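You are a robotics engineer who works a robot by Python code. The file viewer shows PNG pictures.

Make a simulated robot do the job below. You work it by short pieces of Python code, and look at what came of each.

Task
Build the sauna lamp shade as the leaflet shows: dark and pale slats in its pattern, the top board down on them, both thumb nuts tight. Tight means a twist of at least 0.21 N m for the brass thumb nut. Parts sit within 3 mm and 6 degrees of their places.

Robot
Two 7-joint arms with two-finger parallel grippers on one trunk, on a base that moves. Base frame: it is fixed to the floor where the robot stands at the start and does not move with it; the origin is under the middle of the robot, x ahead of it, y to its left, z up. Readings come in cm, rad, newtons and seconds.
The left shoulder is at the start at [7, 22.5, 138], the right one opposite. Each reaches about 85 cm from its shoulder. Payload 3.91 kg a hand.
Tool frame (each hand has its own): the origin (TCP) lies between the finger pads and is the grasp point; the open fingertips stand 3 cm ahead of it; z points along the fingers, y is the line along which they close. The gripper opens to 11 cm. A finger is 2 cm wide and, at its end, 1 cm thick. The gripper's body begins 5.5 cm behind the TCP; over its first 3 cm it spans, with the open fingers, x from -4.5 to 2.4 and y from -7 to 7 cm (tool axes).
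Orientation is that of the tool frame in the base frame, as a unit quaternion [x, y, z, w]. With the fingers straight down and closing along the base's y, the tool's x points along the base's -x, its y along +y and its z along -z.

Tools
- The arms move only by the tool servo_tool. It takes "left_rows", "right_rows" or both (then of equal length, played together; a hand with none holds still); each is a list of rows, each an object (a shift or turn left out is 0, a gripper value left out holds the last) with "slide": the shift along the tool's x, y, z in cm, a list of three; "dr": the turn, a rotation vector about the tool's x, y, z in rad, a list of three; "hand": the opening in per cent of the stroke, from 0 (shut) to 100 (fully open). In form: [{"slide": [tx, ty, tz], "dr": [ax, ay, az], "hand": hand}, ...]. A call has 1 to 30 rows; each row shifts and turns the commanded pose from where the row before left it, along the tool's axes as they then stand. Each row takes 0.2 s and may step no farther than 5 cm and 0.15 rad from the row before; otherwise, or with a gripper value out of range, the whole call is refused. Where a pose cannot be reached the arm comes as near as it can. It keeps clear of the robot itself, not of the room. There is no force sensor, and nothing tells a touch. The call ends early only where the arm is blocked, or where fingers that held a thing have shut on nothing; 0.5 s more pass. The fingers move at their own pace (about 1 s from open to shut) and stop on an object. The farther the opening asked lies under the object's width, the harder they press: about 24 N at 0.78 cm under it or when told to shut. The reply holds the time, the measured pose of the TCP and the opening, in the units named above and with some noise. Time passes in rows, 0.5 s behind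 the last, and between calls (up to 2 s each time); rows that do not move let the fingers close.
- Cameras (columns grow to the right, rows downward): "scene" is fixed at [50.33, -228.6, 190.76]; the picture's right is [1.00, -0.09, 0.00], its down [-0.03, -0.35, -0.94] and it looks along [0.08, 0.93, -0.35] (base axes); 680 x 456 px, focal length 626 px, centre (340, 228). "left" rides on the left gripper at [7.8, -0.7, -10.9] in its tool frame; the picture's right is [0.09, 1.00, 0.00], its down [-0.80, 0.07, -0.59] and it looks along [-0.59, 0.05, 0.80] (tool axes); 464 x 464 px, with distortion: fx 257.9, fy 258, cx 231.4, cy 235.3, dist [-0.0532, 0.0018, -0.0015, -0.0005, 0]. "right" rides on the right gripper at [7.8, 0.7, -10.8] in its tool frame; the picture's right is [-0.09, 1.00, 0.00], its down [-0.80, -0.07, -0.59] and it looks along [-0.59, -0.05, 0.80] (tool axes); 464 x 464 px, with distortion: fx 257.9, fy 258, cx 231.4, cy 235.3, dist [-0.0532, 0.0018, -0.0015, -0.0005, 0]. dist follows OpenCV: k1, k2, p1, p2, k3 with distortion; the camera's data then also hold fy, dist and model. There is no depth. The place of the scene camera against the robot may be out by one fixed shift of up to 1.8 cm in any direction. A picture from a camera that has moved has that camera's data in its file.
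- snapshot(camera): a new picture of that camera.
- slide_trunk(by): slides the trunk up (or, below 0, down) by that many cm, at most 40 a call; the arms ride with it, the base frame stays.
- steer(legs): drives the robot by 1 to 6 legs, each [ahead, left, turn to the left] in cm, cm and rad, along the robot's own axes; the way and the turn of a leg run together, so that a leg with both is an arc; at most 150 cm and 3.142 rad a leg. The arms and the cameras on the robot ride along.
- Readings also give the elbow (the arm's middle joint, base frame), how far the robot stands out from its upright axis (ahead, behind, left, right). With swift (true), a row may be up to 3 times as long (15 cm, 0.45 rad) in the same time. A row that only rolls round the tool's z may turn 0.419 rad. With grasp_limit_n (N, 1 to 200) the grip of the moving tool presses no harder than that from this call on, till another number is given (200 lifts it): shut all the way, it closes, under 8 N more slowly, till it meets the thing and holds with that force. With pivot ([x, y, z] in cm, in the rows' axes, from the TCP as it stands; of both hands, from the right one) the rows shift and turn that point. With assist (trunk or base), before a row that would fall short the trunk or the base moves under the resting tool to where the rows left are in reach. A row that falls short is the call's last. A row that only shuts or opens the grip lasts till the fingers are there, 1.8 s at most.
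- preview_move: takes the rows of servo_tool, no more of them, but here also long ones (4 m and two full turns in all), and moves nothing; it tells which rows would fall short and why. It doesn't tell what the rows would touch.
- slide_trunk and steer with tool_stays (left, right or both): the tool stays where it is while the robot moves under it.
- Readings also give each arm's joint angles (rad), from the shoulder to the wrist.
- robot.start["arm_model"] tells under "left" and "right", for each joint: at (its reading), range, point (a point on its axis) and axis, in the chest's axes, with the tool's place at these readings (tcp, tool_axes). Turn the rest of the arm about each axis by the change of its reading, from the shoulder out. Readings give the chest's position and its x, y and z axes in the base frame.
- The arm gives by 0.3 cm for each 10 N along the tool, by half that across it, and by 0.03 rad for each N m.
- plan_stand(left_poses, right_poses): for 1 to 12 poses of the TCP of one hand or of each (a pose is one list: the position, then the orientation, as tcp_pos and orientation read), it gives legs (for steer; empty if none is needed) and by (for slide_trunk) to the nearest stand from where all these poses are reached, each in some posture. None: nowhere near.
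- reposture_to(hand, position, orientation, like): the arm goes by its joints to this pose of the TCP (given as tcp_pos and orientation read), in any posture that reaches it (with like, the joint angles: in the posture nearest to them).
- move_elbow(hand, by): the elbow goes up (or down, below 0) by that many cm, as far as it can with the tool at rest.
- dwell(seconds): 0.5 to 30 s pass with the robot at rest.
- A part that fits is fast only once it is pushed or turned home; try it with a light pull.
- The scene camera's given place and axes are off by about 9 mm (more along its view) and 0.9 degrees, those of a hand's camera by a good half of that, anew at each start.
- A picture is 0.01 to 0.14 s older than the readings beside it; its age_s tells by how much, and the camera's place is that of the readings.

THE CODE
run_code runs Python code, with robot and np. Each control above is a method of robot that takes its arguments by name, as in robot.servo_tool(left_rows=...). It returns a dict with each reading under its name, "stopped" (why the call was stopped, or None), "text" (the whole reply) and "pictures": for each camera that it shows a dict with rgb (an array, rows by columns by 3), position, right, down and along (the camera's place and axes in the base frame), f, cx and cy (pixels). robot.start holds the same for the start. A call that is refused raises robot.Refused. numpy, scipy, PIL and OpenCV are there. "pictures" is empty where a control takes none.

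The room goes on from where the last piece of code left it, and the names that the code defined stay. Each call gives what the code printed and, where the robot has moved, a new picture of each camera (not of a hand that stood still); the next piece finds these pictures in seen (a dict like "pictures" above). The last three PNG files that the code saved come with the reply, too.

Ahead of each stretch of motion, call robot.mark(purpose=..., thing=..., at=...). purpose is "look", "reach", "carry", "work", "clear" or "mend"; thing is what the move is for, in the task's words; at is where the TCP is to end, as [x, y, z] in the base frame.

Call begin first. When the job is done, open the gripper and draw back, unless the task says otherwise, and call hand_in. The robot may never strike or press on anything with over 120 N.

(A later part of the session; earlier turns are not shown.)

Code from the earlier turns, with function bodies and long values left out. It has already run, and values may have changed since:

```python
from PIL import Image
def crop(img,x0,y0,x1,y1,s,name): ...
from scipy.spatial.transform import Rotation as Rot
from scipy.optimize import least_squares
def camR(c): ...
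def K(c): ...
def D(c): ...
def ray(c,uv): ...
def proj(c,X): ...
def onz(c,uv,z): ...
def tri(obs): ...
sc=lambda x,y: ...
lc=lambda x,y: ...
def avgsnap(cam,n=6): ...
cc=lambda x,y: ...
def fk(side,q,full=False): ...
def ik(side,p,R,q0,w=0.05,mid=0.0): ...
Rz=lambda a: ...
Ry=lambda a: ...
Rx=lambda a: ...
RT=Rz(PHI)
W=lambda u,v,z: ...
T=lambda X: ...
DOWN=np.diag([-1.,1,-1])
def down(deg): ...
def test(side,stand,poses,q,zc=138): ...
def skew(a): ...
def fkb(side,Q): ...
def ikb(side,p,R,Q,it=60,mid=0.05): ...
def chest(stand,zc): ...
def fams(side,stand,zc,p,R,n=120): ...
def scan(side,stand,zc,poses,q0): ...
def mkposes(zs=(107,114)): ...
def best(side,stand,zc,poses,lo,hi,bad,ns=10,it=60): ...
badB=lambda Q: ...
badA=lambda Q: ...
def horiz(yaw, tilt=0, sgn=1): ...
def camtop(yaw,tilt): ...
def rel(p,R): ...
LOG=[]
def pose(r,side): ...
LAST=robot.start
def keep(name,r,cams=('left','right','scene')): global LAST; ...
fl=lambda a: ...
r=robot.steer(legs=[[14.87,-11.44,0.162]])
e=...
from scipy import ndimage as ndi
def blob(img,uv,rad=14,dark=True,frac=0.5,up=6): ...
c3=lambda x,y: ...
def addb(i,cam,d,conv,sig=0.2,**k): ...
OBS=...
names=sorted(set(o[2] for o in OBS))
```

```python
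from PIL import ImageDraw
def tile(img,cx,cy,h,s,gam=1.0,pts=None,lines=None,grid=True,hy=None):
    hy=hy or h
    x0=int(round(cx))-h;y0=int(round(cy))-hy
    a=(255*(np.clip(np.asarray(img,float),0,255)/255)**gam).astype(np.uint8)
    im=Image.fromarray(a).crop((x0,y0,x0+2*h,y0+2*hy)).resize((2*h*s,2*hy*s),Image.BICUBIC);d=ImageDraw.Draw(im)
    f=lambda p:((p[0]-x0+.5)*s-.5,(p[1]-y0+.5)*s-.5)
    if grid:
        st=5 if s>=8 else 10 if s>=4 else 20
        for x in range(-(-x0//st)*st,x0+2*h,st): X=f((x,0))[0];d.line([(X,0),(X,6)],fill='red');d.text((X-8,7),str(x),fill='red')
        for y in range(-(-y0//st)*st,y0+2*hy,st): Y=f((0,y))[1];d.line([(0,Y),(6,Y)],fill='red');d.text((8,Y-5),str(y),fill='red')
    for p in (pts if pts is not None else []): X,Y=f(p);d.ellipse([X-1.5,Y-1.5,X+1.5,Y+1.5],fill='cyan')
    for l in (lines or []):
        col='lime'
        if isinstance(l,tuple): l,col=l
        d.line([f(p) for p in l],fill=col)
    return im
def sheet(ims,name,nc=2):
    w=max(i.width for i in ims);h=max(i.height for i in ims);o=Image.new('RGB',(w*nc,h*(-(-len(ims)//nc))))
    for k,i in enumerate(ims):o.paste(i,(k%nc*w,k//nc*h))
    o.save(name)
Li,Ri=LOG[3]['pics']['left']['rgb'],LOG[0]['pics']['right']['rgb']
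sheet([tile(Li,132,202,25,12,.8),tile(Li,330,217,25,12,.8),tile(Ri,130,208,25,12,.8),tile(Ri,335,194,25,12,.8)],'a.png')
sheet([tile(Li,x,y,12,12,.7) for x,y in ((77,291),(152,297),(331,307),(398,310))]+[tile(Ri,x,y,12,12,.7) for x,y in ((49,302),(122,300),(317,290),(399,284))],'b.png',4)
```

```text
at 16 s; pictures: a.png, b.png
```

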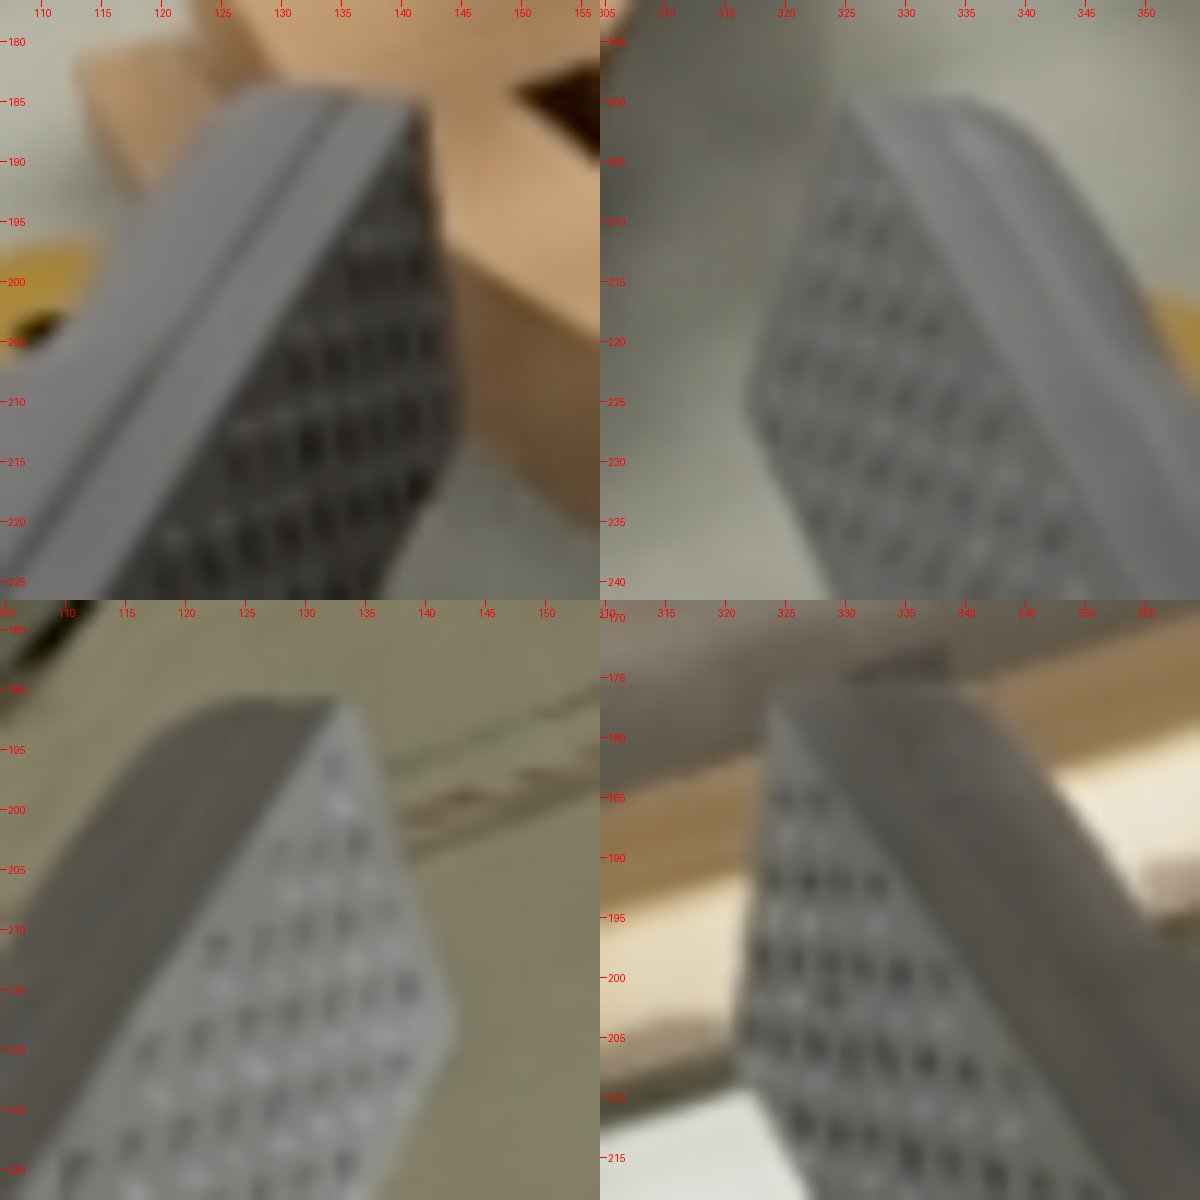

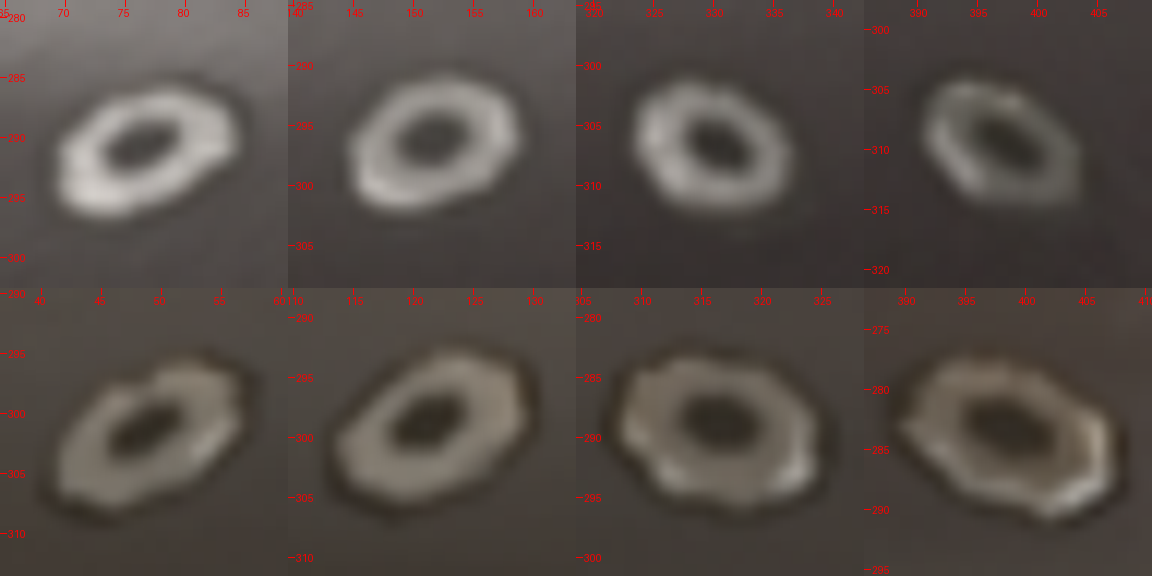

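```python
TIP={'left':[(142.0,184.5),(145.2,212.5),(324.7,199.3),(316.3,225)],'right':[(133.5,190.7),(142.7,218.3),(323.7,176),(320.6,206.5)]}
SCR={'left':[(76.4,290.6),(151.4,296.3),(330.5,306.6),(397.2,309.4)],'right':[(48.6,301.4),(121,299),(316.4,288.6),(398.4,283.1)]}
NOMp={'left':np.array([7.8,-.7,-10.9]),'right':np.array([7.8,.68,-10.83])}
def nomR(s): return Rot.from_matrix([pose(e['r'],s)[1].T@camR(e['pics'][s]) for e in LOG if s in e['pics']]).mean().as_matrix()
NOMR={s:nomR(s) for s in NOMp}
rv=lambda v:Rot.from_rotvec(v).as_matrix()
def pj(Xc):
    x=Xc[...,0]/Xc[...,2];y=Xc[...,1]/Xc[...,2];r2=x*x+y*y;k=1-.0532*r2+.0018*r2*r2;p1,p2=-.0015,-.0005
    return np.stack([257.9*(x*k+2*p1*x*y+p2*(r2+2*x*x))+231.4,258*(y*k+p1*(r2+2*y*y)+2*p2*x*y)+235.3],-1)
def toolC(i,s):
    c=LOG[i]['pics'][s];R=camR(c)@NOMR[s].T;return T(c['position']-R@NOMp[s]),RT.T@R
def toolT(i,s):
    p,R=pose(LOG[i]['r'],s);return T(p),RT.T@R
def slotpos(b,g,k):
    a=np.radians(b[3]+(k-4)*g[1]);return np.array([b[0]-g[0]*np.cos(a),b[1]-g[0]*np.sin(a),b[2]])
def point(n,x):
    if n[0]=='b' and n[1].isdigit(): return slotpos(x['B'],x['G'],int(n[1]))
    if n[0]=='t' and n[1].isdigit(): return slotpos(x['Tb'],x['G'],int(n[1]))
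    if n[:2]=='th': return x['Tb'][:3]+Rz(np.radians(x['Tb'][3]))@np.array([x['G'][2],x['G'][3]*(1 if n[2]=='0' else -1),0])
    return x[n]
def BA(tool,sp=0.03,sr=0.001,extra={},show=True):
    x0=dict(B=[69,-22.7,93.2,0],Tb=[64,6.2,94.4,90],G=[10,20,2.5,7.5],n1=[52.2,-29.9,92.1],n2=[67.8,-7.2,92.1],left=np.zeros(6),right=np.zeros(6),tip=[1,5.5,3],scr=[2.4,5,-5.8,2.4,2.7,-6],**extra)
    views=sorted(set((o[0],o[1]) for o in OBS))
    for v in views:x0[v]=np.zeros(6)
    keys=list(x0);sz=np.cumsum([0]+[len(x0[k]) for k in keys])
    un=lambda z:{k:z[sz[j]:sz[j+1]] for j,k in enumerate(keys)}
    tp={v:tool(*v) for v in views}
    def f(z,det=False):
        x=un(z);res=[];M={s:(NOMp[s]+x[s][:3],rv(x[s][3:])@NOMR[s]) for s in NOMp};cam={}
        for v in views:
            p,R=tp[v];p=p+x[v][:3];R=rv(x[v][3:])@R;cam[v]=(p+R@M[v[1]][0],R@M[v[1]][1])
        for i,s,n,uv,sg in OBS:
            p,R=cam[(i,s)];res.append((pj((point(n,x)-p)@R)-uv)/sg)
        a,b,c=x['tip'];tips=np.array([[a,-b,c],[-a,-b,c],[a,b,c],[-a,b,c]]);q=x['scr'];scr=np.array([q[:3]*[1,-1,1],q[3:]*[1,-1,1],q[3:],q[:3]])
        r2=[]
        for s in NOMp:
            r2+=[((pj((tips-M[s][0])@M[s][1])-TIP[s])/.6).ravel(),((pj((scr-M[s][0])@M[s][1])-SCR[s])/.25).ravel()]
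        r3=[x[s]/np.r_[[.3]*3,[.006]*3] for s in NOMp]+[(x['tip']-[1,5.5,3])/[.1,.03,.1],[(x['n1'][2]-x['n2'][2])/.02]]+[x[v]/np.r_[[sp]*3,[sr]*3] for v in views]
        if det: return np.concatenate(res),np.concatenate(r2),np.concatenate(r3),M,cam
        return np.concatenate(res+r2+r3)
    so=least_squares(f,np.concatenate([np.array(x0[k],float) for k in keys]),loss='soft_l1',f_scale=2,x_scale='jac')
    x=un(so.x);sd=un(np.sqrt(np.diag(np.linalg.pinv(so.jac.T@so.jac))));a,b,c,M,cam=f(so.x,True)
    print('cost',so.cost,'obs',(a**2).sum(),len(a),'marks',(b**2).sum(),len(b),'prior',(c**2).sum())
    if show:
        for k in keys:print(k,x[k],'+-',sd[k] if not isinstance(k,tuple) else '')
    return x,M,cam,a
for tool in (toolC,toolT):
    X,MOUNT,CAM,a=BA(tool)
```

```text
cost 38.0747651829674 obs 30.362813764750275 138 marks 6.01399852634468 32 prior 49.3910660995251
B [ 69.109 -22.544  93.429   0.566] +- [0.063 0.041 0.068 0.075]
Tb [63.999  6.148 94.447 90.213] +- [0.062 0.061 0.069 0.076]
G [10.016 19.96   1.966  7.485] +- [0.026 0.033 0.034 0.028]
n1 [ 52.35  -29.66   92.349] +- [0.054 0.044 0.078]
n2 [67.695 -7.48  92.349] +- [0.081 0.056 0.081]
left [ 0.072 -0.076  0.137  0.004 -0.001  0.001] +- [0.052 0.021 0.085 0.001 0.001 0.001]
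right [-0.551  0.086  0.356 -0.    -0.002 -0.007] +- [0.052 0.023 0.085 0.001 0.002 0.001]
tip [0.958 5.461 2.974] +- [0.016 0.031 0.063]
scr [ 2.298  4.491 -6.215  2.326  2.455 -6.242] +- [0.109 0.09  0.11  0.116 0.052 0.115]
(0, 'left') [-0.006 -0.027  0.079 -0.002 -0.    -0.   ] +- 
(2, 'left') [-0.083 -0.01  -0.066 -0.     0.001 -0.   ] +- 
(2, 'right') [ 0.005  0.004 -0.025 -0.001  0.    -0.   ] +- 
(3, 'left') [ 0.062 -0.01   0.038 -0.    -0.001 -0.001] +- 
(3, 'right') [ 0.007  0.054 -0.012  0.001 -0.     0.   ] +- 
cost 23.553946216563983 obs 23.791559066862753 138 marks 5.051483380713971 32 prior 21.278131152909484
B [ 68.929 -22.504  93.66    0.561] +- [0.056 0.037 0.063 0.075]
Tb [63.853  6.142 94.649 90.202] +- [0.057 0.053 0.065 0.075]
G [10.002 19.97   1.99   7.48 ] +- [0.023 0.033 0.033 0.027]
n1 [ 52.189 -29.597  92.596] +- [0.049 0.04  0.073]
n2 [67.531 -7.461 92.596] +- [0.075 0.053 0.076]
left [ 0.164 -0.091 -0.054  0.004  0.001  0.001] +- [0.047 0.021 0.076 0.001 0.001 0.001]
right [-0.459  0.123  0.179  0.002 -0.002 -0.005] +- [0.047 0.024 0.077 0.001 0.002 0.001]
tip [0.971 5.522 2.969] +- [0.015 0.027 0.059]
scr [ 2.336  4.542 -6.347  2.337  2.495 -6.352] +- [0.107 0.088 0.105 0.114 0.052 0.11 ]
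(0, 'left') [-0.006 -0.003 -0.013 -0.     0.001 -0.001] +- 
(2, 'left') [ 0.006  0.025 -0.045  0.001  0.001  0.001] +- 
(2, 'right') [-0.005 -0.027  0.005 -0.001  0.     0.   ] +- 
(3, 'left') [-0.004 -0.013  0.063 -0.001 -0.001 -0.001] +- 
(3, 'right') [ 0.008  0.017  0.     0.001 -0.    -0.   ] +-
at 16 s; pictures: none, as the robot has not moved
```

```python
def cam(i,s):
    c=dict(LOG[i]['pics'][s])
    if s=='scene': p,R=T(c['position']),RT.T@camR(c)
    elif (i,s) in CAM: p,R=CAM[(i,s)]
    else:
        p,R=toolT(i,s);p,R=p+R@MOUNT[s][0],R@MOUNT[s][1]
    c.update(position=p,right=R[:,0],down=R[:,1],along=R[:,2]);return c
c6=lambda x,y:(230+x/6-.5,y/6-.5)
L2,L3,R2,R3=cam(2,'left'),cam(3,'left'),cam(2,'right'),cam(3,'right')
for n,a,b in (('s6',(264,27),(1054,53)),('s7',(386,38),(1131,62)),('s3',(493,54),(1225,86)),('s4',(608,75),(1296,97)),('s5',(706,87),(1349,105))):
    print(n,tri([(L2,c6(*a)),(L3,c3(*b))]))
print('s0',tri([(L2,c6(768,105)),(R3,c3(150,137)),(R2,c3(75,765))]))
print('s3',tri([(L2,c6(493,54)),(L3,c3(1225,86)),(R3,c3(194,510))]))
print('s7',tri([(L2,c6(386,38)),(L3,c3(1131,62)),(R3,c3(15,704))]))
print('post0',tri([(L2,c3(381,19)),(L3,c3(445,50)),(cam(0,'left'),lc(591,716))]))
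print('post1',tri([(L2,c3(647,31)),(L3,c3(820,67)),(R3,c3(596,815))]))
sheet([tile(L3['rgb'],400,65,60,10),],'a.png',1)
sheet([tile(L3['rgb'],370,160,80,8,hy=50),],'b.png',1)
sheet([tile(R3['rgb'],80,130,80,5,hy=130),],'c.png',1)
```

```text
s6 (array([ 70.205, -43.057, 110.02 ]), [array([-0.04,  0.19]), array([ 0.09, -0.25])])
s7 (array([ 69.645, -48.516, 110.113]), [array([-0.04,  0.17]), array([ 0.08, -0.21])])
s3 (array([ 61.427, -42.165, 110.139]), [array([-0.21,  0.75]), array([ 0.48, -1.01])])
s4 (array([ 61.148, -47.955, 110.084]), [array([-0.05,  0.17]), array([ 0.11, -0.23])])
s5 (array([ 61.641, -55.047, 110.099]), [array([-0.05,  0.17]), array([ 0.11, -0.21])])
s0 (array([ 53.338, -42.347, 110.085]), [array([-0.07,  0.51]), array([ 1.58, -0.22]), array([-1.17,  0.94])])
s3 (array([ 61.444, -42.16 , 110.143]), [array([-0.31,  0.71]), array([ 0.34, -1.08]), array([-0.21, -0.45])])
s7 (array([ 69.616, -48.465, 110.115]), [array([-0.07,  0.15]), array([ 0.07, -0.23]), array([-0.05, -0.09])])
post0 (array([ 70.535, -14.918, 108.668]), [array([ 0.02, -0.08]), array([-0.06,  0.12]), array([-0.02,  0.  ])])
post1 (array([ 70.903, -29.91 , 108.597]), [array([ 0.16, -0.07]), array([0.46, 0.93]), array([0.43, 0.99])])
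at 16 s; pictures: a.png, b.png, c.png
```

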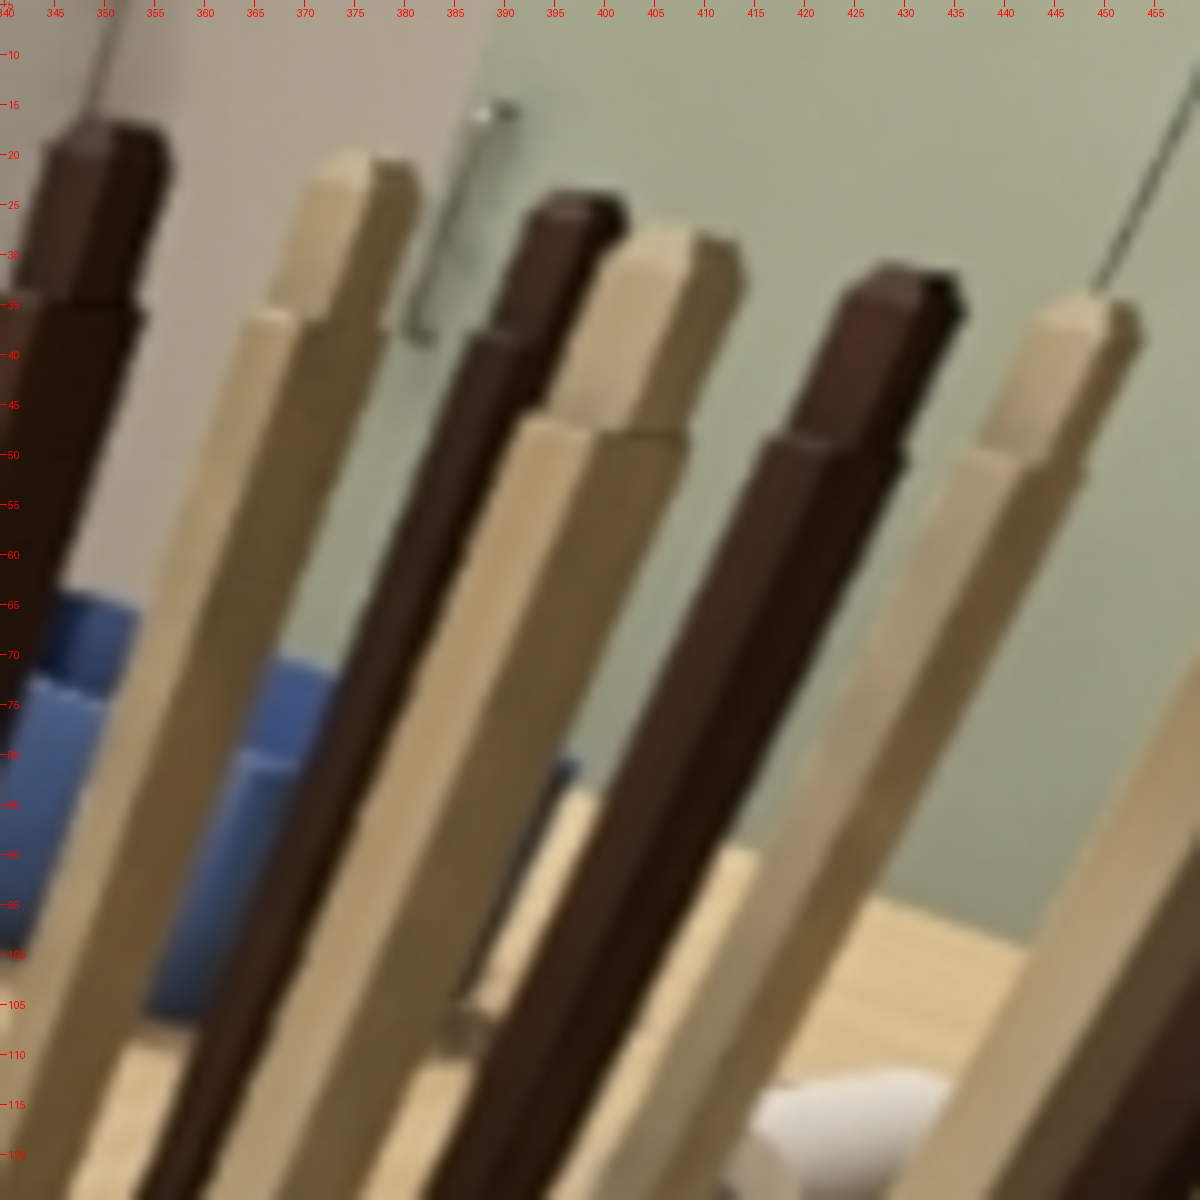

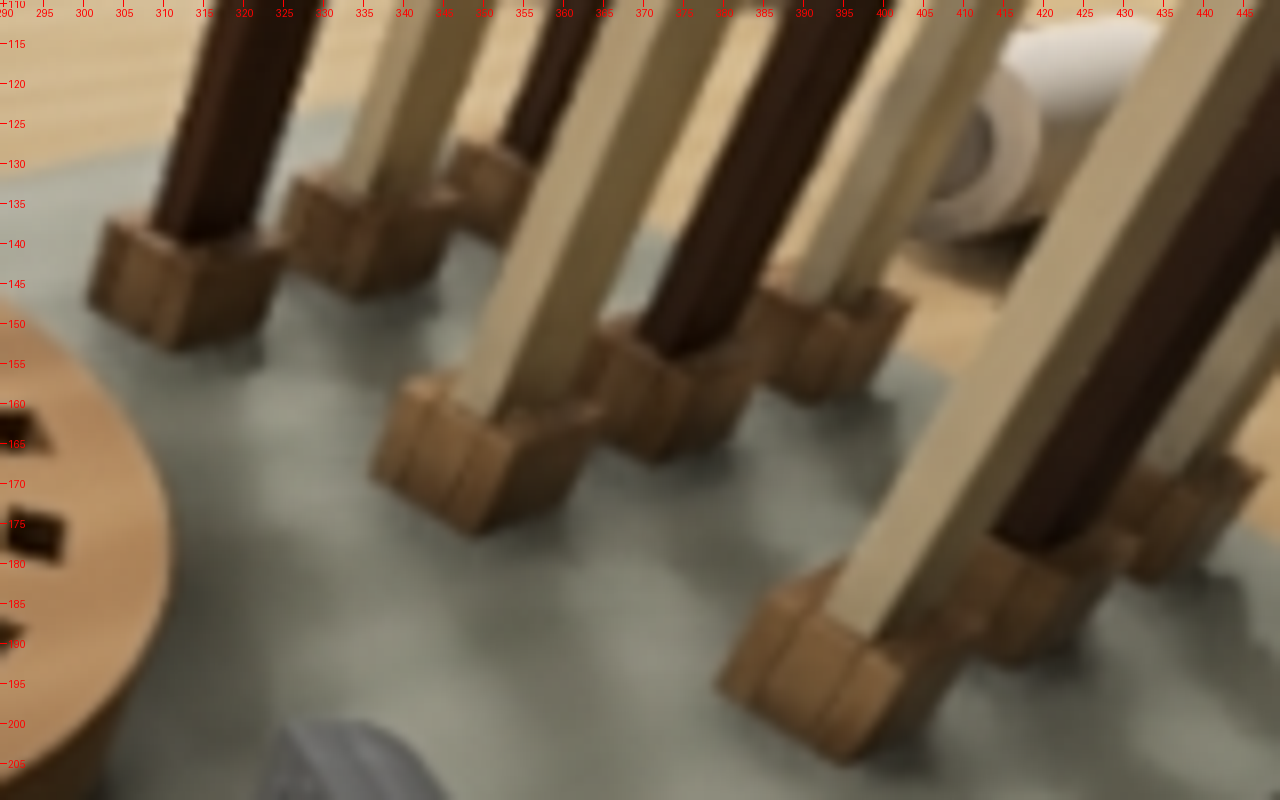

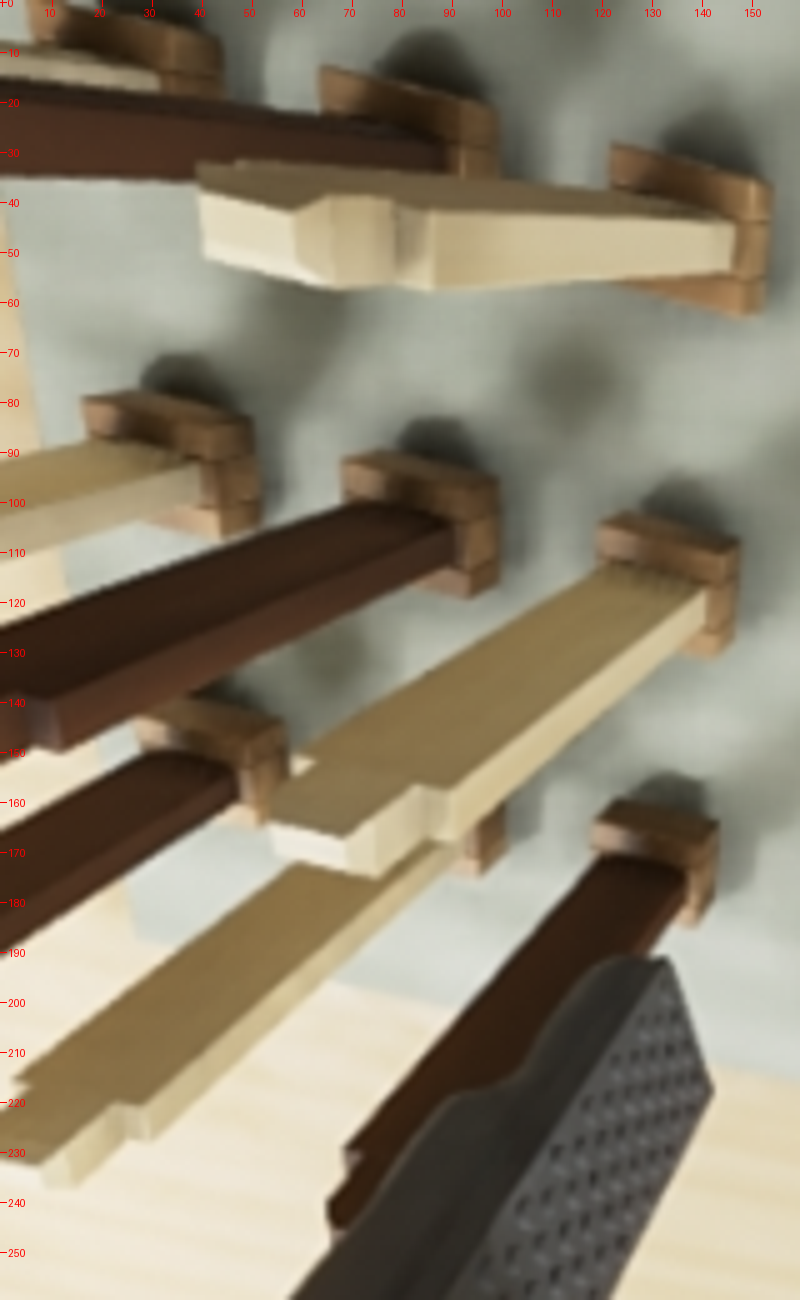

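```python
SD=dict(w=2.0,t=0.85,wt=1.25,lt=1.8,L=18.6,lb=1.8,ch=0.15,cl=0.3)
def slat_segs(d):
    # local: x thickness, y width, z up, origin at the top centre
    S=[];w,t,wt,lt,L,lb,ch,cl=[d[k] for k in ('w','t','wt','lt','L','lb','ch','cl')]
    for sx in (1,-1):
        for sy in (1,-1):
            S.append(([sx*t/2,sy*w/2,-lt],[sx*t/2,sy*w/2,-(L-lb)],30))
            S.append(([sx*t/2,sy*wt/2,-cl],[sx*t/2,sy*wt/2,-lt],4))
            S.append(([sx*t/2,sy*wt/2,-L+cl],[sx*t/2,sy*wt/2,-(L-lb)],4))
    for s in (1,-1):
        for z in (-lt,-(L-lb)): S.append(([-t/2,s*w/2,z],[t/2,s*w/2,z],3))
        for z in (0,-L):
            S.append(([-t/2+ch,s*(wt/2-ch),z],[t/2-ch,s*(wt/2-ch),z],2));S.append(([s*(t/2-ch),-wt/2+ch,z],[s*(t/2-ch),wt/2-ch,z],2))
    return S
def sample(S):
    P_=[];D_=[]
    for a,b,n in S:
        a=np.array(a,float);b=np.array(b,float);s=(np.arange(n)+1)/(n+1)
        P_.append(a+s[:,None]*(b-a));D_.append(np.tile((b-a)/np.linalg.norm(b-a),(n,1)))
    return np.vstack(P_),np.vstack(D_)
def slatR(p): return rv([p[3],p[4],0])@Rz(p[5])
def slat_boxes(p,d=None):
    d=d or SD;R=slatR(p);return [(p[:3]+R@[0,0,-(d['lt']+d['L']-d['lb'])/2],R,np.array([d['t']/2,d['w']/2,(d['L']-d['lt']-d['lb'])/2])),(p[:3]+R@[0,0,-d['L']/2],R,np.array([d['t']/2,d['wt']/2,d['L']/2-d['cl']]))]
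def hidden(Pts,o,boxes,grow):
    h=np.zeros(len(Pts),bool)
    for c,R,hs in boxes:
        a=(Pts-c)@R;dd=(o-Pts)@R;dd=np.where(np.abs(dd)<1e-9,1e-9,dd);t1=(-(hs+grow)-a)/dd;t2=((hs+grow)-a)/dd
        lo=np.minimum(t1,t2).max(1);hi=np.maximum(t1,t2).min(1);h|=(lo<hi)&(hi>0)&(lo<1)
    return h
def hand_boxes(i):
    B=[]
    for s in ('left','right'):
        p,R=toolT(i,s);g=LOG[i]['r'][s+'_finger_gap']/2
        for sg in (1,-1):
            B.append((p+R@[0,sg*(g+.5),-1.25],R,np.array([1,.5,4.25])));B.append((p+R@[0,sg*(g+.75),-2.75],R,np.array([1,.75,2.75])))
        B.append((p+R@[-1,0,-9.5],R,np.array([3.3,6,4.])))
    return B
def cpj(c,Pts): return pj((Pts-c['position'])@camR(c)) if 'dist' in c else proj(c,Pts)
def find_edges(c,Pts,Dr,rad,thr=3):
    uv=cpj(c,Pts);t=cpj(c,Pts+.05*Dr)-uv;t/=np.linalg.norm(t,axis=1)[:,None]+1e-12;n=np.c_[-t[:,1],t[:,0]]
    ss=np.arange(-rad-.5,rad+.51,.125);pr=0
    if 'spl' not in c: c['spl']=[ndi.spline_filter(np.asarray(c['rgb'],float)[:,:,k],3) for k in range(3)]
    for o in (-1,0,1):
        q=uv[:,None]+ss[None,:,None]*n[:,None]+o*t[:,None]
        pr=pr+np.stack([ndi.map_coordinates(c['spl'][k],[q[...,1],q[...,0]],order=3,mode='nearest',prefilter=False) for k in range(3)],-1)/3
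    g=np.linalg.norm(pr[:,8:]-pr[:,:-8],axis=-1);s2=ss[4:-4];pk=np.zeros_like(g,bool);pk[:,1:-1]=(g[:,1:-1]>=g[:,2:])&(g[:,1:-1]>=g[:,:-2])
    sc_=np.where(pk,np.sqrt(g)*np.exp(-.5*(s2/rad)**2),0);k=sc_.argmax(1);ar=np.arange(len(k))
    Hh,Ww=c['rgb'].shape[:2]
    ok=pk[ar,k]&(g[ar,k]>thr)&(uv[:,0]>3)&(uv[:,0]<Ww-4)&(uv[:,1]>3)&(uv[:,1]<Hh-4)&(((Pts-c['position'])@camR(c))[:,2]>2)
    return uv+s2[k][:,None]*n,n,ok
def edgefit(model,p0,sig,views,occ,rads=(3,2,1.5,1),own=None,thr=5):
    p0=np.array(p0,float);p=p0.copy();sig=np.array(sig,float)
    for rad in rads:
        Pts,Dr=model(p);M=[]
        for c,hb in views:
            q,n,ok=find_edges(c,Pts,Dr,rad,thr);ok&=~hidden(Pts,c['position'],occ+hb,0.12)
            if own: ok&=~hidden(Pts,c['position'],own(p),-0.01)
            M.append((c,q[ok],n[ok],ok))
        def f(z):
            Pts,_=model(z);return np.concatenate([((cpj(c,Pts[ok])-q)*n).sum(1)/.35 for c,q,n,ok in M if ok.any()]+[(z-p0)/sig])
        so=least_squares(f,p,loss='cauchy',f_scale=1.5*rad,x_scale=sig);p=so.x
    return p,np.sqrt(np.diag(np.linalg.pinv(so.jac.T@so.jac))),[int(m[3].sum()) for m in M],round(float(np.median(np.abs(so.fun))*.35),2)
def slat_model(d=None):
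    P_,D_=sample(slat_segs(d or SD))
    return lambda p:(p[:3]+P_@slatR(p).T,D_@slatR(p).T)
def slat_lines(c,p,d=None): return [cpj(c,p[:3]+np.linspace(a,b,6)@slatR(p).T) for a,b,n in slat_segs(d or SD)]
c5=lambda x,y:(x/5-.5,y/5-.5);c8=lambda x,y:(290+x/8-.5,110+y/8-.5)
for n,a,b in (('s0 foot',(735,222),(877,640)),('s3 foot',(706,585),(494,420)),('s6 foot',(686,873),(192,243)),('s4 foot',(452,522),(670,358)),('holder0 base',(772,185),(845,765)),('holder3 base',(740,540),(475,537))):
    print(n,tri([(R3,c5(*a)),(L3,c8(*b))]))
for p_ in ((432,210),(436,289),(238,160),(394,198),(396,285)): print(onz(R3,c5(*p_),108.4))
for p_ in ((200,193),(294,210),(299,277),(204,256)): print(onz(R3,c5(*p_),110.1))
```

```text
s0 foot (array([ 52.775, -41.143,  93.283]), [array([-0.06, -0.41]), array([-0.29, -0.12])])
s3 foot (array([ 60.863, -41.116,  93.244]), [array([-0.01, -0.05]), array([-0.04, -0.02])])
s6 foot (array([ 68.902, -41.1  ,  93.345]), [array([-0.21, -0.67]), array([-0.48, -0.33])])
s4 foot (array([ 61.009, -47.592,  93.136]), [array([0.07, 0.24]), array([0.16, 0.08])])
holder0 base (array([ 51.982, -40.904,  91.194]), [array([0.03, 0.18]), array([0.13, 0.05])])
holder3 base (array([ 60.079, -40.861,  91.155]), [array([0.03, 0.12]), array([0.09, 0.05])])
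[ 52.83 -41.01 108.4 ]
[ 53.733 -40.97  108.4  ]
[ 52.841 -43.507 108.4  ]
[ 52.809 -41.5   108.4  ]
[ 53.812 -41.501 108.4  ]
[ 53.129 -43.014 110.1  ]
[ 53.054 -41.887 110.1  ]
[ 53.762 -41.873 110.1  ]
[ 53.798 -43.031 110.1  ]
at 16 s; pictures: none, as the robot has not moved
```

```python
SD.update(w=2.4,t=0.96,wt=1.45,lt=1.7,L=18.95,lb=2.2,ch=0.17,cl=0.3)
HOLD=np.array([[u,v,93.2] for u in (53.3,61.33,69.38) for v in (-42.3,-48.8,-55.3)])
L0c,SC=cam(0,'left'),cam(3,'scene')
top0={0:(53.38,-42.35),1:onz(L2,c6(864,120),110.1)[:2],2:onz(L2,c6(950,131),110.1)[:2],3:(61.44,-42.16),4:(61.15,-48.1),5:(61.6,-55.05),6:(70.0,-42.8),7:(69.6,-48.47),8:(69.3,-55.3)}
print(top0)
def rayv(c,uv,v): o,d=ray(c,uv);return o+d*(v-o[1])/d[1]
top0[1]=rayv(L2,c6(864,120),-48.8)[:2];top0[2]=rayv(L2,c6(950,131),-55.3)[:2];top0[8]=rayv(L3,(398,23.5),-55.3)[:2]
SP={k:np.array([t[0],t[1],110.1,-(t[1]-HOLD[k,1])/17,(t[0]-HOLD[k,0])/17,0.005]) for k,t in top0.items()}
holdb=[(h-[0,0,1],np.eye(3),np.array([1.25,1.45,1.])) for h in HOLD]
V=[(L2,hand_boxes(2)),(L3,hand_boxes(3)),(R2,hand_boxes(2)),(R3,hand_boxes(3)),(L0c,hand_boxes(0))]
for it in range(2):
  for k in range(9):
    occ=holdb+[b for j in SP if j!=k for b in slat_boxes(SP[j])]
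    SP[k],sd,n,m=edgefit(slat_model(),SP[k],[.5,.5,.05,.03,.03,.03],V,occ,own=slat_boxes)
    if it: print(k,SP[k],sd,n,m,'foot',SP[k][:3]+slatR(SP[k])@[0,0,-16.9])
def m2(p): return slat_model(dict(SD,w=p[6],t=p[7],wt=p[8],lt=p[9]))(p)
for k in (0,3,4,7):
    occ=holdb+[b for j in SP if j!=k for b in slat_boxes(SP[j])]
    print(edgefit(m2,np.r_[SP[k],2.4,.96,1.45,1.7],[.5,.5,.1,.03,.03,.03,.2,.2,.2,.2],V,occ,own=lambda p:slat_boxes(p,dict(SD,w=p[6],t=p[7],wt=p[8],lt=p[9])),rads=(1.5,1))[0])
tile(L3['rgb'],380,110,84,6,hy=105,lines=[l for k in SP for l in slat_lines(L3,SP[k])]).save('a.png')
tile(R3['rgb'],80,130,80,5,hy=130,lines=[l for k in SP for l in slat_lines(R3,SP[k])]).save('b.png')
```

```text
{0: (53.38, -42.35), 1: array([ 53.627, -48.931]), 2: array([ 54.572, -57.786]), 3: (61.44, -42.16), 4: (61.15, -48.1), 5: (61.6, -55.05), 6: (70.0, -42.8), 7: (69.6, -48.47), 8: (69.3, -55.3)}
0 [ 53.349 -42.469 110.083   0.008   0.003  -0.016] [0.007 0.012 0.018 0.001 0.001 0.002] [113, 80, 107, 111, 57] 0.13 foot [ 53.306 -42.338  93.184]
1 [ 53.452 -48.987 110.092   0.013   0.003  -0.014] [0.016 0.043 0.017 0.004 0.001 0.003] [114, 38, 69, 56, 4] 0.14 foot [ 53.407 -48.764  93.194]
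2 [ 53.569 -55.533 109.899   0.023   0.006  -0.001] [0.078 0.208 0.032 0.014 0.005 0.005] [107, 21, 13, 9, 0] 0.12 foot [ 53.461 -55.148  93.004]
3 [ 61.465 -42.373 110.103   0.008   0.006  -0.026] [0.012 0.015 0.012 0.002 0.001 0.003] [113, 116, 0, 109, 105] 0.14 foot [ 61.358 -42.237  93.204]
4 [ 61.429 -48.593 110.086  -0.015  -0.008  -0.014] [0.025 0.042 0.011 0.004 0.003 0.003] [110, 111, 54, 87, 55] 0.2 foot [ 61.571 -48.841  93.189]
5 [ 61.716 -55.524 110.109   0.034   0.013  -0.022] [0.041 0.093 0.012 0.007 0.003 0.005] [83, 112, 33, 32, 11] 0.14 foot [ 61.498 -54.957  93.22 ]
6 [ 69.533 -42.279 110.072   0.002   0.001  -0.004] [0.03  0.034 0.011 0.003 0.003 0.005] [111, 113, 0, 47, 25] 0.13 foot [ 69.519 -42.248  93.172]
7 [ 69.586 -48.64  110.116   0.002   0.001  -0.022] [0.021 0.026 0.014 0.003 0.002 0.004] [113, 115, 0, 91, 108] 0.13 foot [ 69.567 -48.613  93.216]
8 [ 69.567 -54.931 110.093  -0.011  -0.008  -0.01 ] [0.081 0.139 0.014 0.011 0.007 0.007] [8, 76, 0, 48, 59] 0.14 foot [ 69.707 -55.118  93.194]
[ 53.37  -42.474 110.103   0.006   0.003  -0.002   2.484   0.99    1.499   1.725]
[ 61.465 -42.358 110.093   0.003   0.003   0.008   2.517   0.972   1.565   1.589]
[ 61.492 -48.735 110.084   0.002   0.001   0.004   2.512   0.882   1.545   1.782]
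[ 69.576 -48.631 110.11   -0.002  -0.002   0.004   2.484   0.941   1.551   1.569]
at 16 s; pictures: a.png, b.png
```

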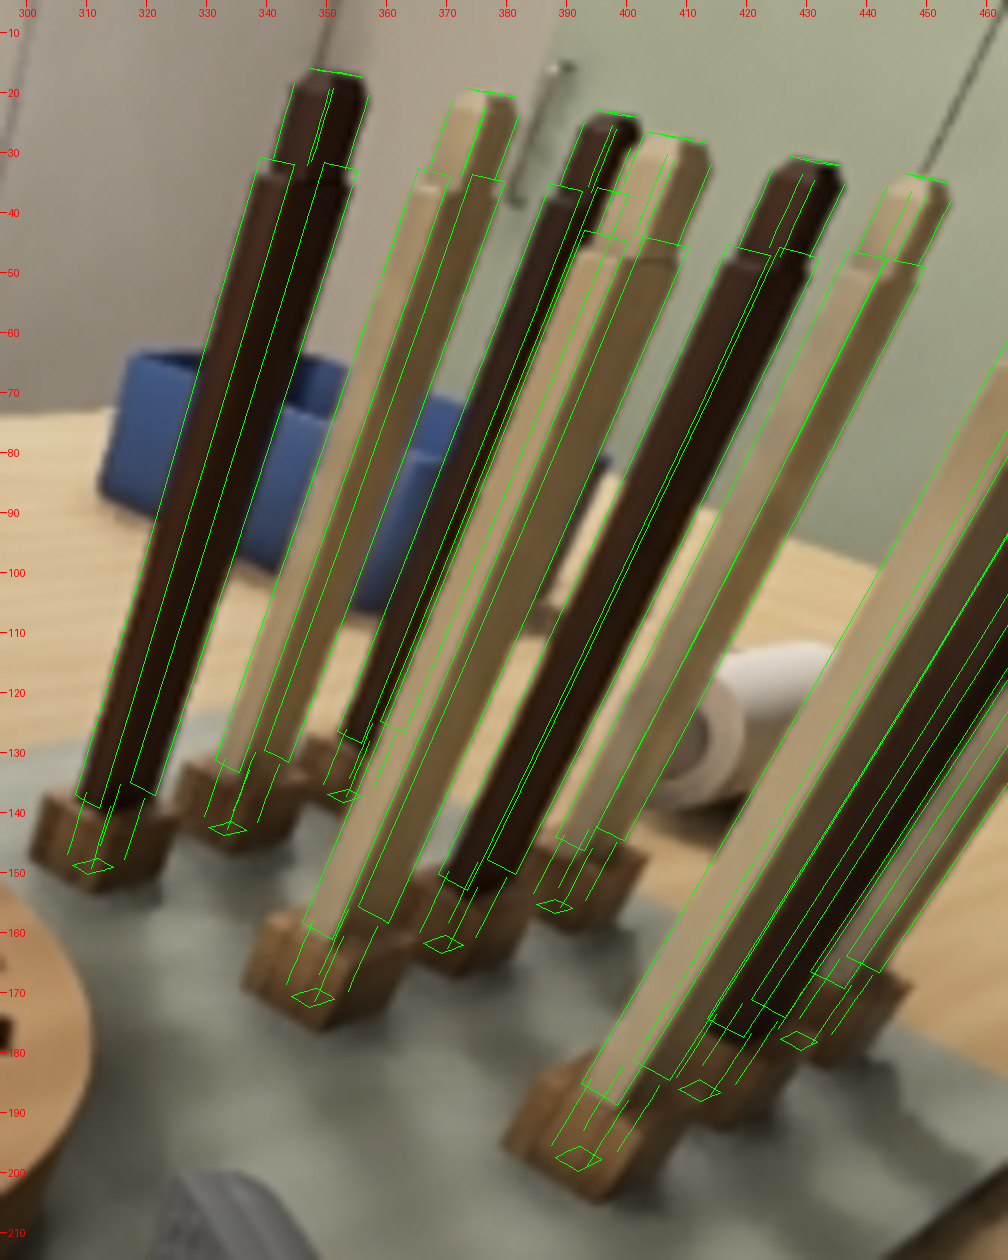

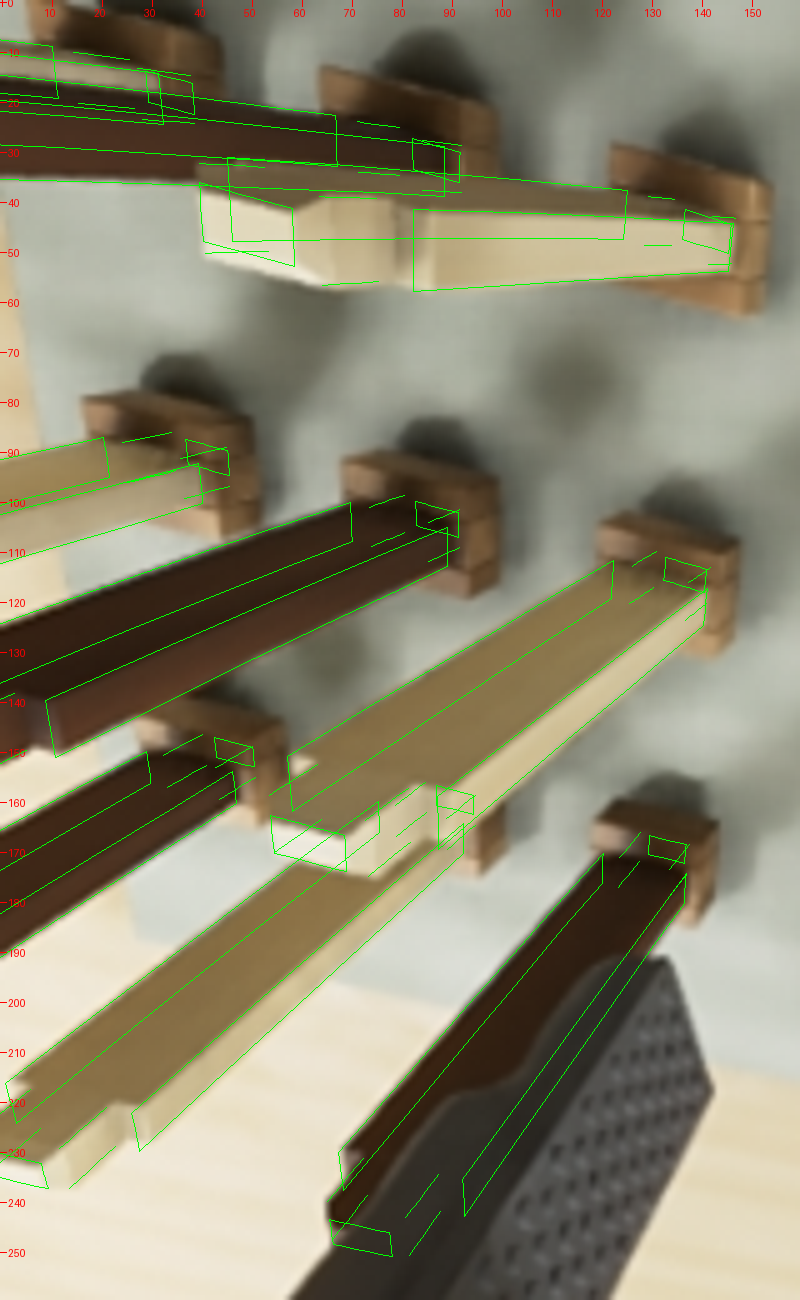

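```python
SD.update(w=2.5,t=0.98,wt=1.5,lt=2.0,L=19,lb=2.0,ch=0.17,cl=0.35)
HOLD=np.array([np.array([61.45,-48.75,93.1])+Rz(np.radians(.56))@[du,dv,0] for du in (-8.05,0,8.05) for dv in (6.45,0,-6.45)])
SP={k:np.r_[HOLD[k,:2],110.1,0,0,0.01] for k in range(9)}
holdb=[(h-[0,0,1],np.eye(3),np.array([1.25,1.45,1.])) for h in HOLD]
for k in range(9):
    occ=holdb+[b for j in SP if j!=k for b in slat_boxes(SP[j])]
    SP[k],sd,n,m=edgefit(slat_model(),SP[k],[.3,.3,.05,.005,.005,.01],V,occ,own=slat_boxes,rads=(2,1.5,1))
    print(k,SP[k],sd,n,m,'foot',SP[k][:3]+slatR(SP[k])@[0,0,-17])
def rect_segs(a,b,n=3): return [([s*a/2,-b/2,0],[s*a/2,b/2,0],n+2) for s in (1,-1)]+[([-a/2,s*b/2,0],[a/2,s*b/2,0],n) for s in (1,-1)]
def slots_model(ks):
    def m(p):
        P_,D_=sample(rect_segs(p[4],p[5]));o=[(slotpos(p,[10,20],k)+P_@Rz(np.radians(p[3]+20*(k-4))).T,D_@Rz(np.radians(p[3]+20*(k-4))).T) for k in ks]
        return np.vstack([a for a,b in o]),np.vstack([b for a,b in o])
    return m
print(edgefit(slots_model(range(9)),np.r_[X['B'],1.05,1.55],[.2,.2,.2,1,.3,.3],V,[],rads=(1.5,1)))
print(edgefit(slots_model(range(9)),np.r_[X['Tb'],1.1,1.65],[.2,.2,.2,1,.3,.3],V,[],rads=(1.5,1)))
```

```text
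0 [ 53.356 -42.451 110.148   0.002   0.001  -0.001] [0.007 0.012 0.014 0.001 0.001 0.002] [111, 81, 110, 107, 55] 0.13 foot [ 53.333 -42.419  93.148]
1 [ 53.444 -48.96  110.102   0.006  -0.     -0.002] [0.019 0.05  0.017 0.004 0.002 0.003] [111, 35, 67, 55, 5] 0.24 foot [ 53.447 -48.857  93.102]
2 [ 53.505 -55.341 110.121   0.005   0.      0.011] [0.042 0.111 0.021 0.007 0.003 0.005] [113, 21, 13, 10, 0] 0.12 foot [ 53.501 -55.25   93.121]
3 [ 61.463 -42.355 110.13    0.002   0.002   0.004] [0.012 0.016 0.011 0.002 0.001 0.003] [112, 114, 0, 112, 104] 0.12 foot [ 61.422 -42.327  93.13 ]
4 [ 61.511 -48.719 110.085  -0.01   -0.005   0.012] [0.014 0.021 0.01  0.003 0.002 0.003] [111, 113, 41, 89, 57] 0.23 foot [ 61.6   -48.893  93.086]
5 [ 61.679 -55.413 110.115   0.018   0.006  -0.002] [0.043 0.101 0.012 0.008 0.004 0.005] [77, 113, 23, 30, 9] 0.21 foot [ 61.572 -55.1    93.118]
6 [ 69.544 -42.275 110.081   0.001  -0.001   0.03 ] [0.022 0.024 0.01  0.002 0.002 0.005] [113, 114, 0, 50, 25] 0.13 foot [ 69.553 -42.264  93.081]
7 [ 69.586 -48.623 110.12   -0.003  -0.002   0.01 ] [0.017 0.02  0.014 0.003 0.002 0.004] [113, 114, 0, 91, 106] 0.13 foot [ 69.615 -48.675  93.12 ]
8 [ 69.676 -55.129 110.08   -0.001  -0.003   0.016] [0.045 0.075 0.014 0.004 0.003 0.007] [8, 79, 0, 48, 60] 0.21 foot [ 69.733 -55.138  93.08 ]
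(array([ 68.921, -22.505,  93.664,   0.611,   0.952,   1.558]), array([0.005, 0.005, 0.005, 0.034, 0.007, 0.009]), [144, 144, 128, 117, 114], 0.12)
(array([63.845,  6.131, 94.66 , 90.279,  1.029,  1.63 ]), array([0.009, 0.004, 0.006, 0.039, 0.008, 0.01 ]), [128, 55, 21, 27, 144], 0.12)
at 16 s; pictures: none, as the robot has not moved
```

```python
dn=lambda deg:Rz(np.radians(deg))@DOWN   # table frame
CMD={s:toolT(len(LOG)-1,s) for s in ('left','right')};HAND={'left':100.,'right':100.}
def dense(start,wps):
    # wps: dicts with p, R, h (hand), r (corner radius), v (cm per row on the way there)
    pts=[np.r_[start[0],0.]];Rs=[start[1]];hs=[start[2]];vs=[]
    for j,w in enumerate(wps):
        pts.append(np.r_[w.get('p',pts[-1][:3]),j+1.]);Rs.append(w.get('R',Rs[-1]));hs.append(w.get('h',hs[-1]));vs.append(w.get('v',4.))
    out=[];cur=pts[0]
    for j in range(1,len(pts)):
        r_=wps[j-1].get('r',0) if j<len(pts)-1 else 0
        if r_>0:
            l0=np.linalg.norm((pts[j]-pts[j-1])[:3]);l1=np.linalg.norm((pts[j+1]-pts[j])[:3])
            a=pts[j]+(pts[j-1]-pts[j])*min(r_/l0,.5);b=pts[j]+(pts[j+1]-pts[j])*min(r_/l1,.5);t=np.linspace(0,1,100)[:,None]
            out+=[np.linspace(cur,a,200),(1-t)**2*a+2*t*(1-t)*pts[j]+t*t*b];cur=b
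        else: out.append(np.linspace(cur,pts[j],200));cur=pts[j]
    return np.vstack(out),Rs,hs,vs
from scipy.spatial.transform import Slerp
def plan(side,wps,acc=1.0,wmax=0.135,n=None,start=None):
    st=start or (*CMD[side],HAND[side]);Pd,Rs,hs,vs=dense(st,wps);sl=Slerp(np.arange(len(Rs)),Rot.from_matrix(Rs));par=np.clip(Pd[:,3],0,len(wps));Rd=sl(par)
    ds=np.maximum(np.linalg.norm(np.diff(Pd[:,:3],axis=0),axis=1),(Rd[:-1].inv()*Rd[1:]).magnitude()*4/wmax)+1e-9
    v=np.array(vs)[np.clip(np.ceil(par).astype(int)-1,0,len(vs)-1)].astype(float);v[0]=v[-1]=0.05
    for k in range(1,len(v)):v[k]=min(v[k],np.sqrt(v[k-1]**2+2*acc*ds[k-1]))
    for k in range(len(v)-2,-1,-1):v[k]=min(v[k],np.sqrt(v[k+1]**2+2*acc*ds[k]))
    t=np.r_[0,np.cumsum(2*ds/(v[1:]+v[:-1]))];n=n or int(np.ceil(t[-1]));ti=np.linspace(0,t[-1],n+1)[1:]
    Q=np.stack([np.interp(ti,t,Pd[:,k]) for k in range(4)],1);Q[:,3]=np.clip(Q[:,3],0,len(wps))
    return [(q[:3],sl(q[3]).as_matrix(),float(np.interp(q[3],np.arange(len(hs)),hs))) for q in Q]
def rows_of(side,path):
    p,R=CMD[side];h=HAND[side];rows=[]
    for p2,R2_,h2 in path:
        row={}
        if np.linalg.norm(p2-p)>1e-6: row['slide']=fl(R.T@(p2-p))
        d=Rot.from_matrix(R.T@R2_).as_rotvec()
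        if np.linalg.norm(d)>1e-7: row['dr']=fl(np.where(np.abs(d)<1e-9,0,d))
        if abs(h2-h)>1e-6: row['hand']=round(h2,2)
        rows.append(row or {'slide':[0,0,0]});p,R,h=p2,R2_,h2
    return rows
def prev(**paths):
    t=robot.preview_move(**{s+'_rows':rows_of(s,p) for s,p in paths.items()})['text'];print('preview',{s:len(p) for s,p in paths.items()},t);return t.startswith('every row is in reach')
def run(name,left=None,right=None,cams=('left','right','scene'),**kw):
    paths={s:p for s,p in (('left',left),('right',right)) if p}
    r=robot.servo_tool(**{s+'_rows':rows_of(s,p) for s,p in paths.items()},**kw)
    for s,p in paths.items(): CMD[s]=(p[-1][0].copy(),p[-1][1].copy());HAND[s]=p[-1][2]
    global LAST;LAST=r
    LOG.append(dict(name=name,r={k:v for k,v in r.items() if k!='pictures'},pics={c:avgsnap(c,4) for c in cams},cmd=dict(CMD)));i=len(LOG)-1
    print(i,name,'t',r['time'],'STOPPED '+r['text'] if r['stopped'] else '')
    for s in paths:
        p,R=toolT(i,s);print('  ',s,p.round(2),'err',(p-CMD[s][0]).round(2),Rot.from_matrix(R@CMD[s][1].T).as_rotvec(),'gap',r[s+'_finger_gap'],np.round(r[s+'_joint angles'],2),'chest z',r['chest position'][2])
    return i
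def mark(purpose,thing,p): robot.mark(purpose=purpose,thing=thing,at=fl(np.round(RT@np.array(p,float),2)))
A=lambda *a:np.array(a,float)
YAW=0.57
path=plan('right',[dict(p=A(69.54,-42.27,117),R=dn(90+YAW),r=2),dict(p=A(69.54,-42.27,114))])
path=[(p,R,32.) for p,R,h in path]
if prev(right=path):
    mark('reach','dark slat',(69.54,-42.27,107.3));i=run('above s6',right=path)
    c=cam(i,'right');tile(c['rgb'],232,140,200,3,hy=140,lines=[l for k in (0,3,6,7) for l in slat_lines(c,SP[k])],pts=cpj(c,np.array([slotpos(X['B'],[10,20],k) for k in range(9)]))).save('a.png')
```

```text
preview {'right': 14} every row is in reach
4 above s6 t 18.9 
   right [ 69.42 -42.2  113.98] err [-0.12  0.07 -0.02] [ 0.003 -0.    -0.003] gap 3.51 [ 1.96  0.44 -2.24  1.25 -1.21  0.49  0.67] chest z 138.2
at 19 s; pictures: scene, right, a.png
```

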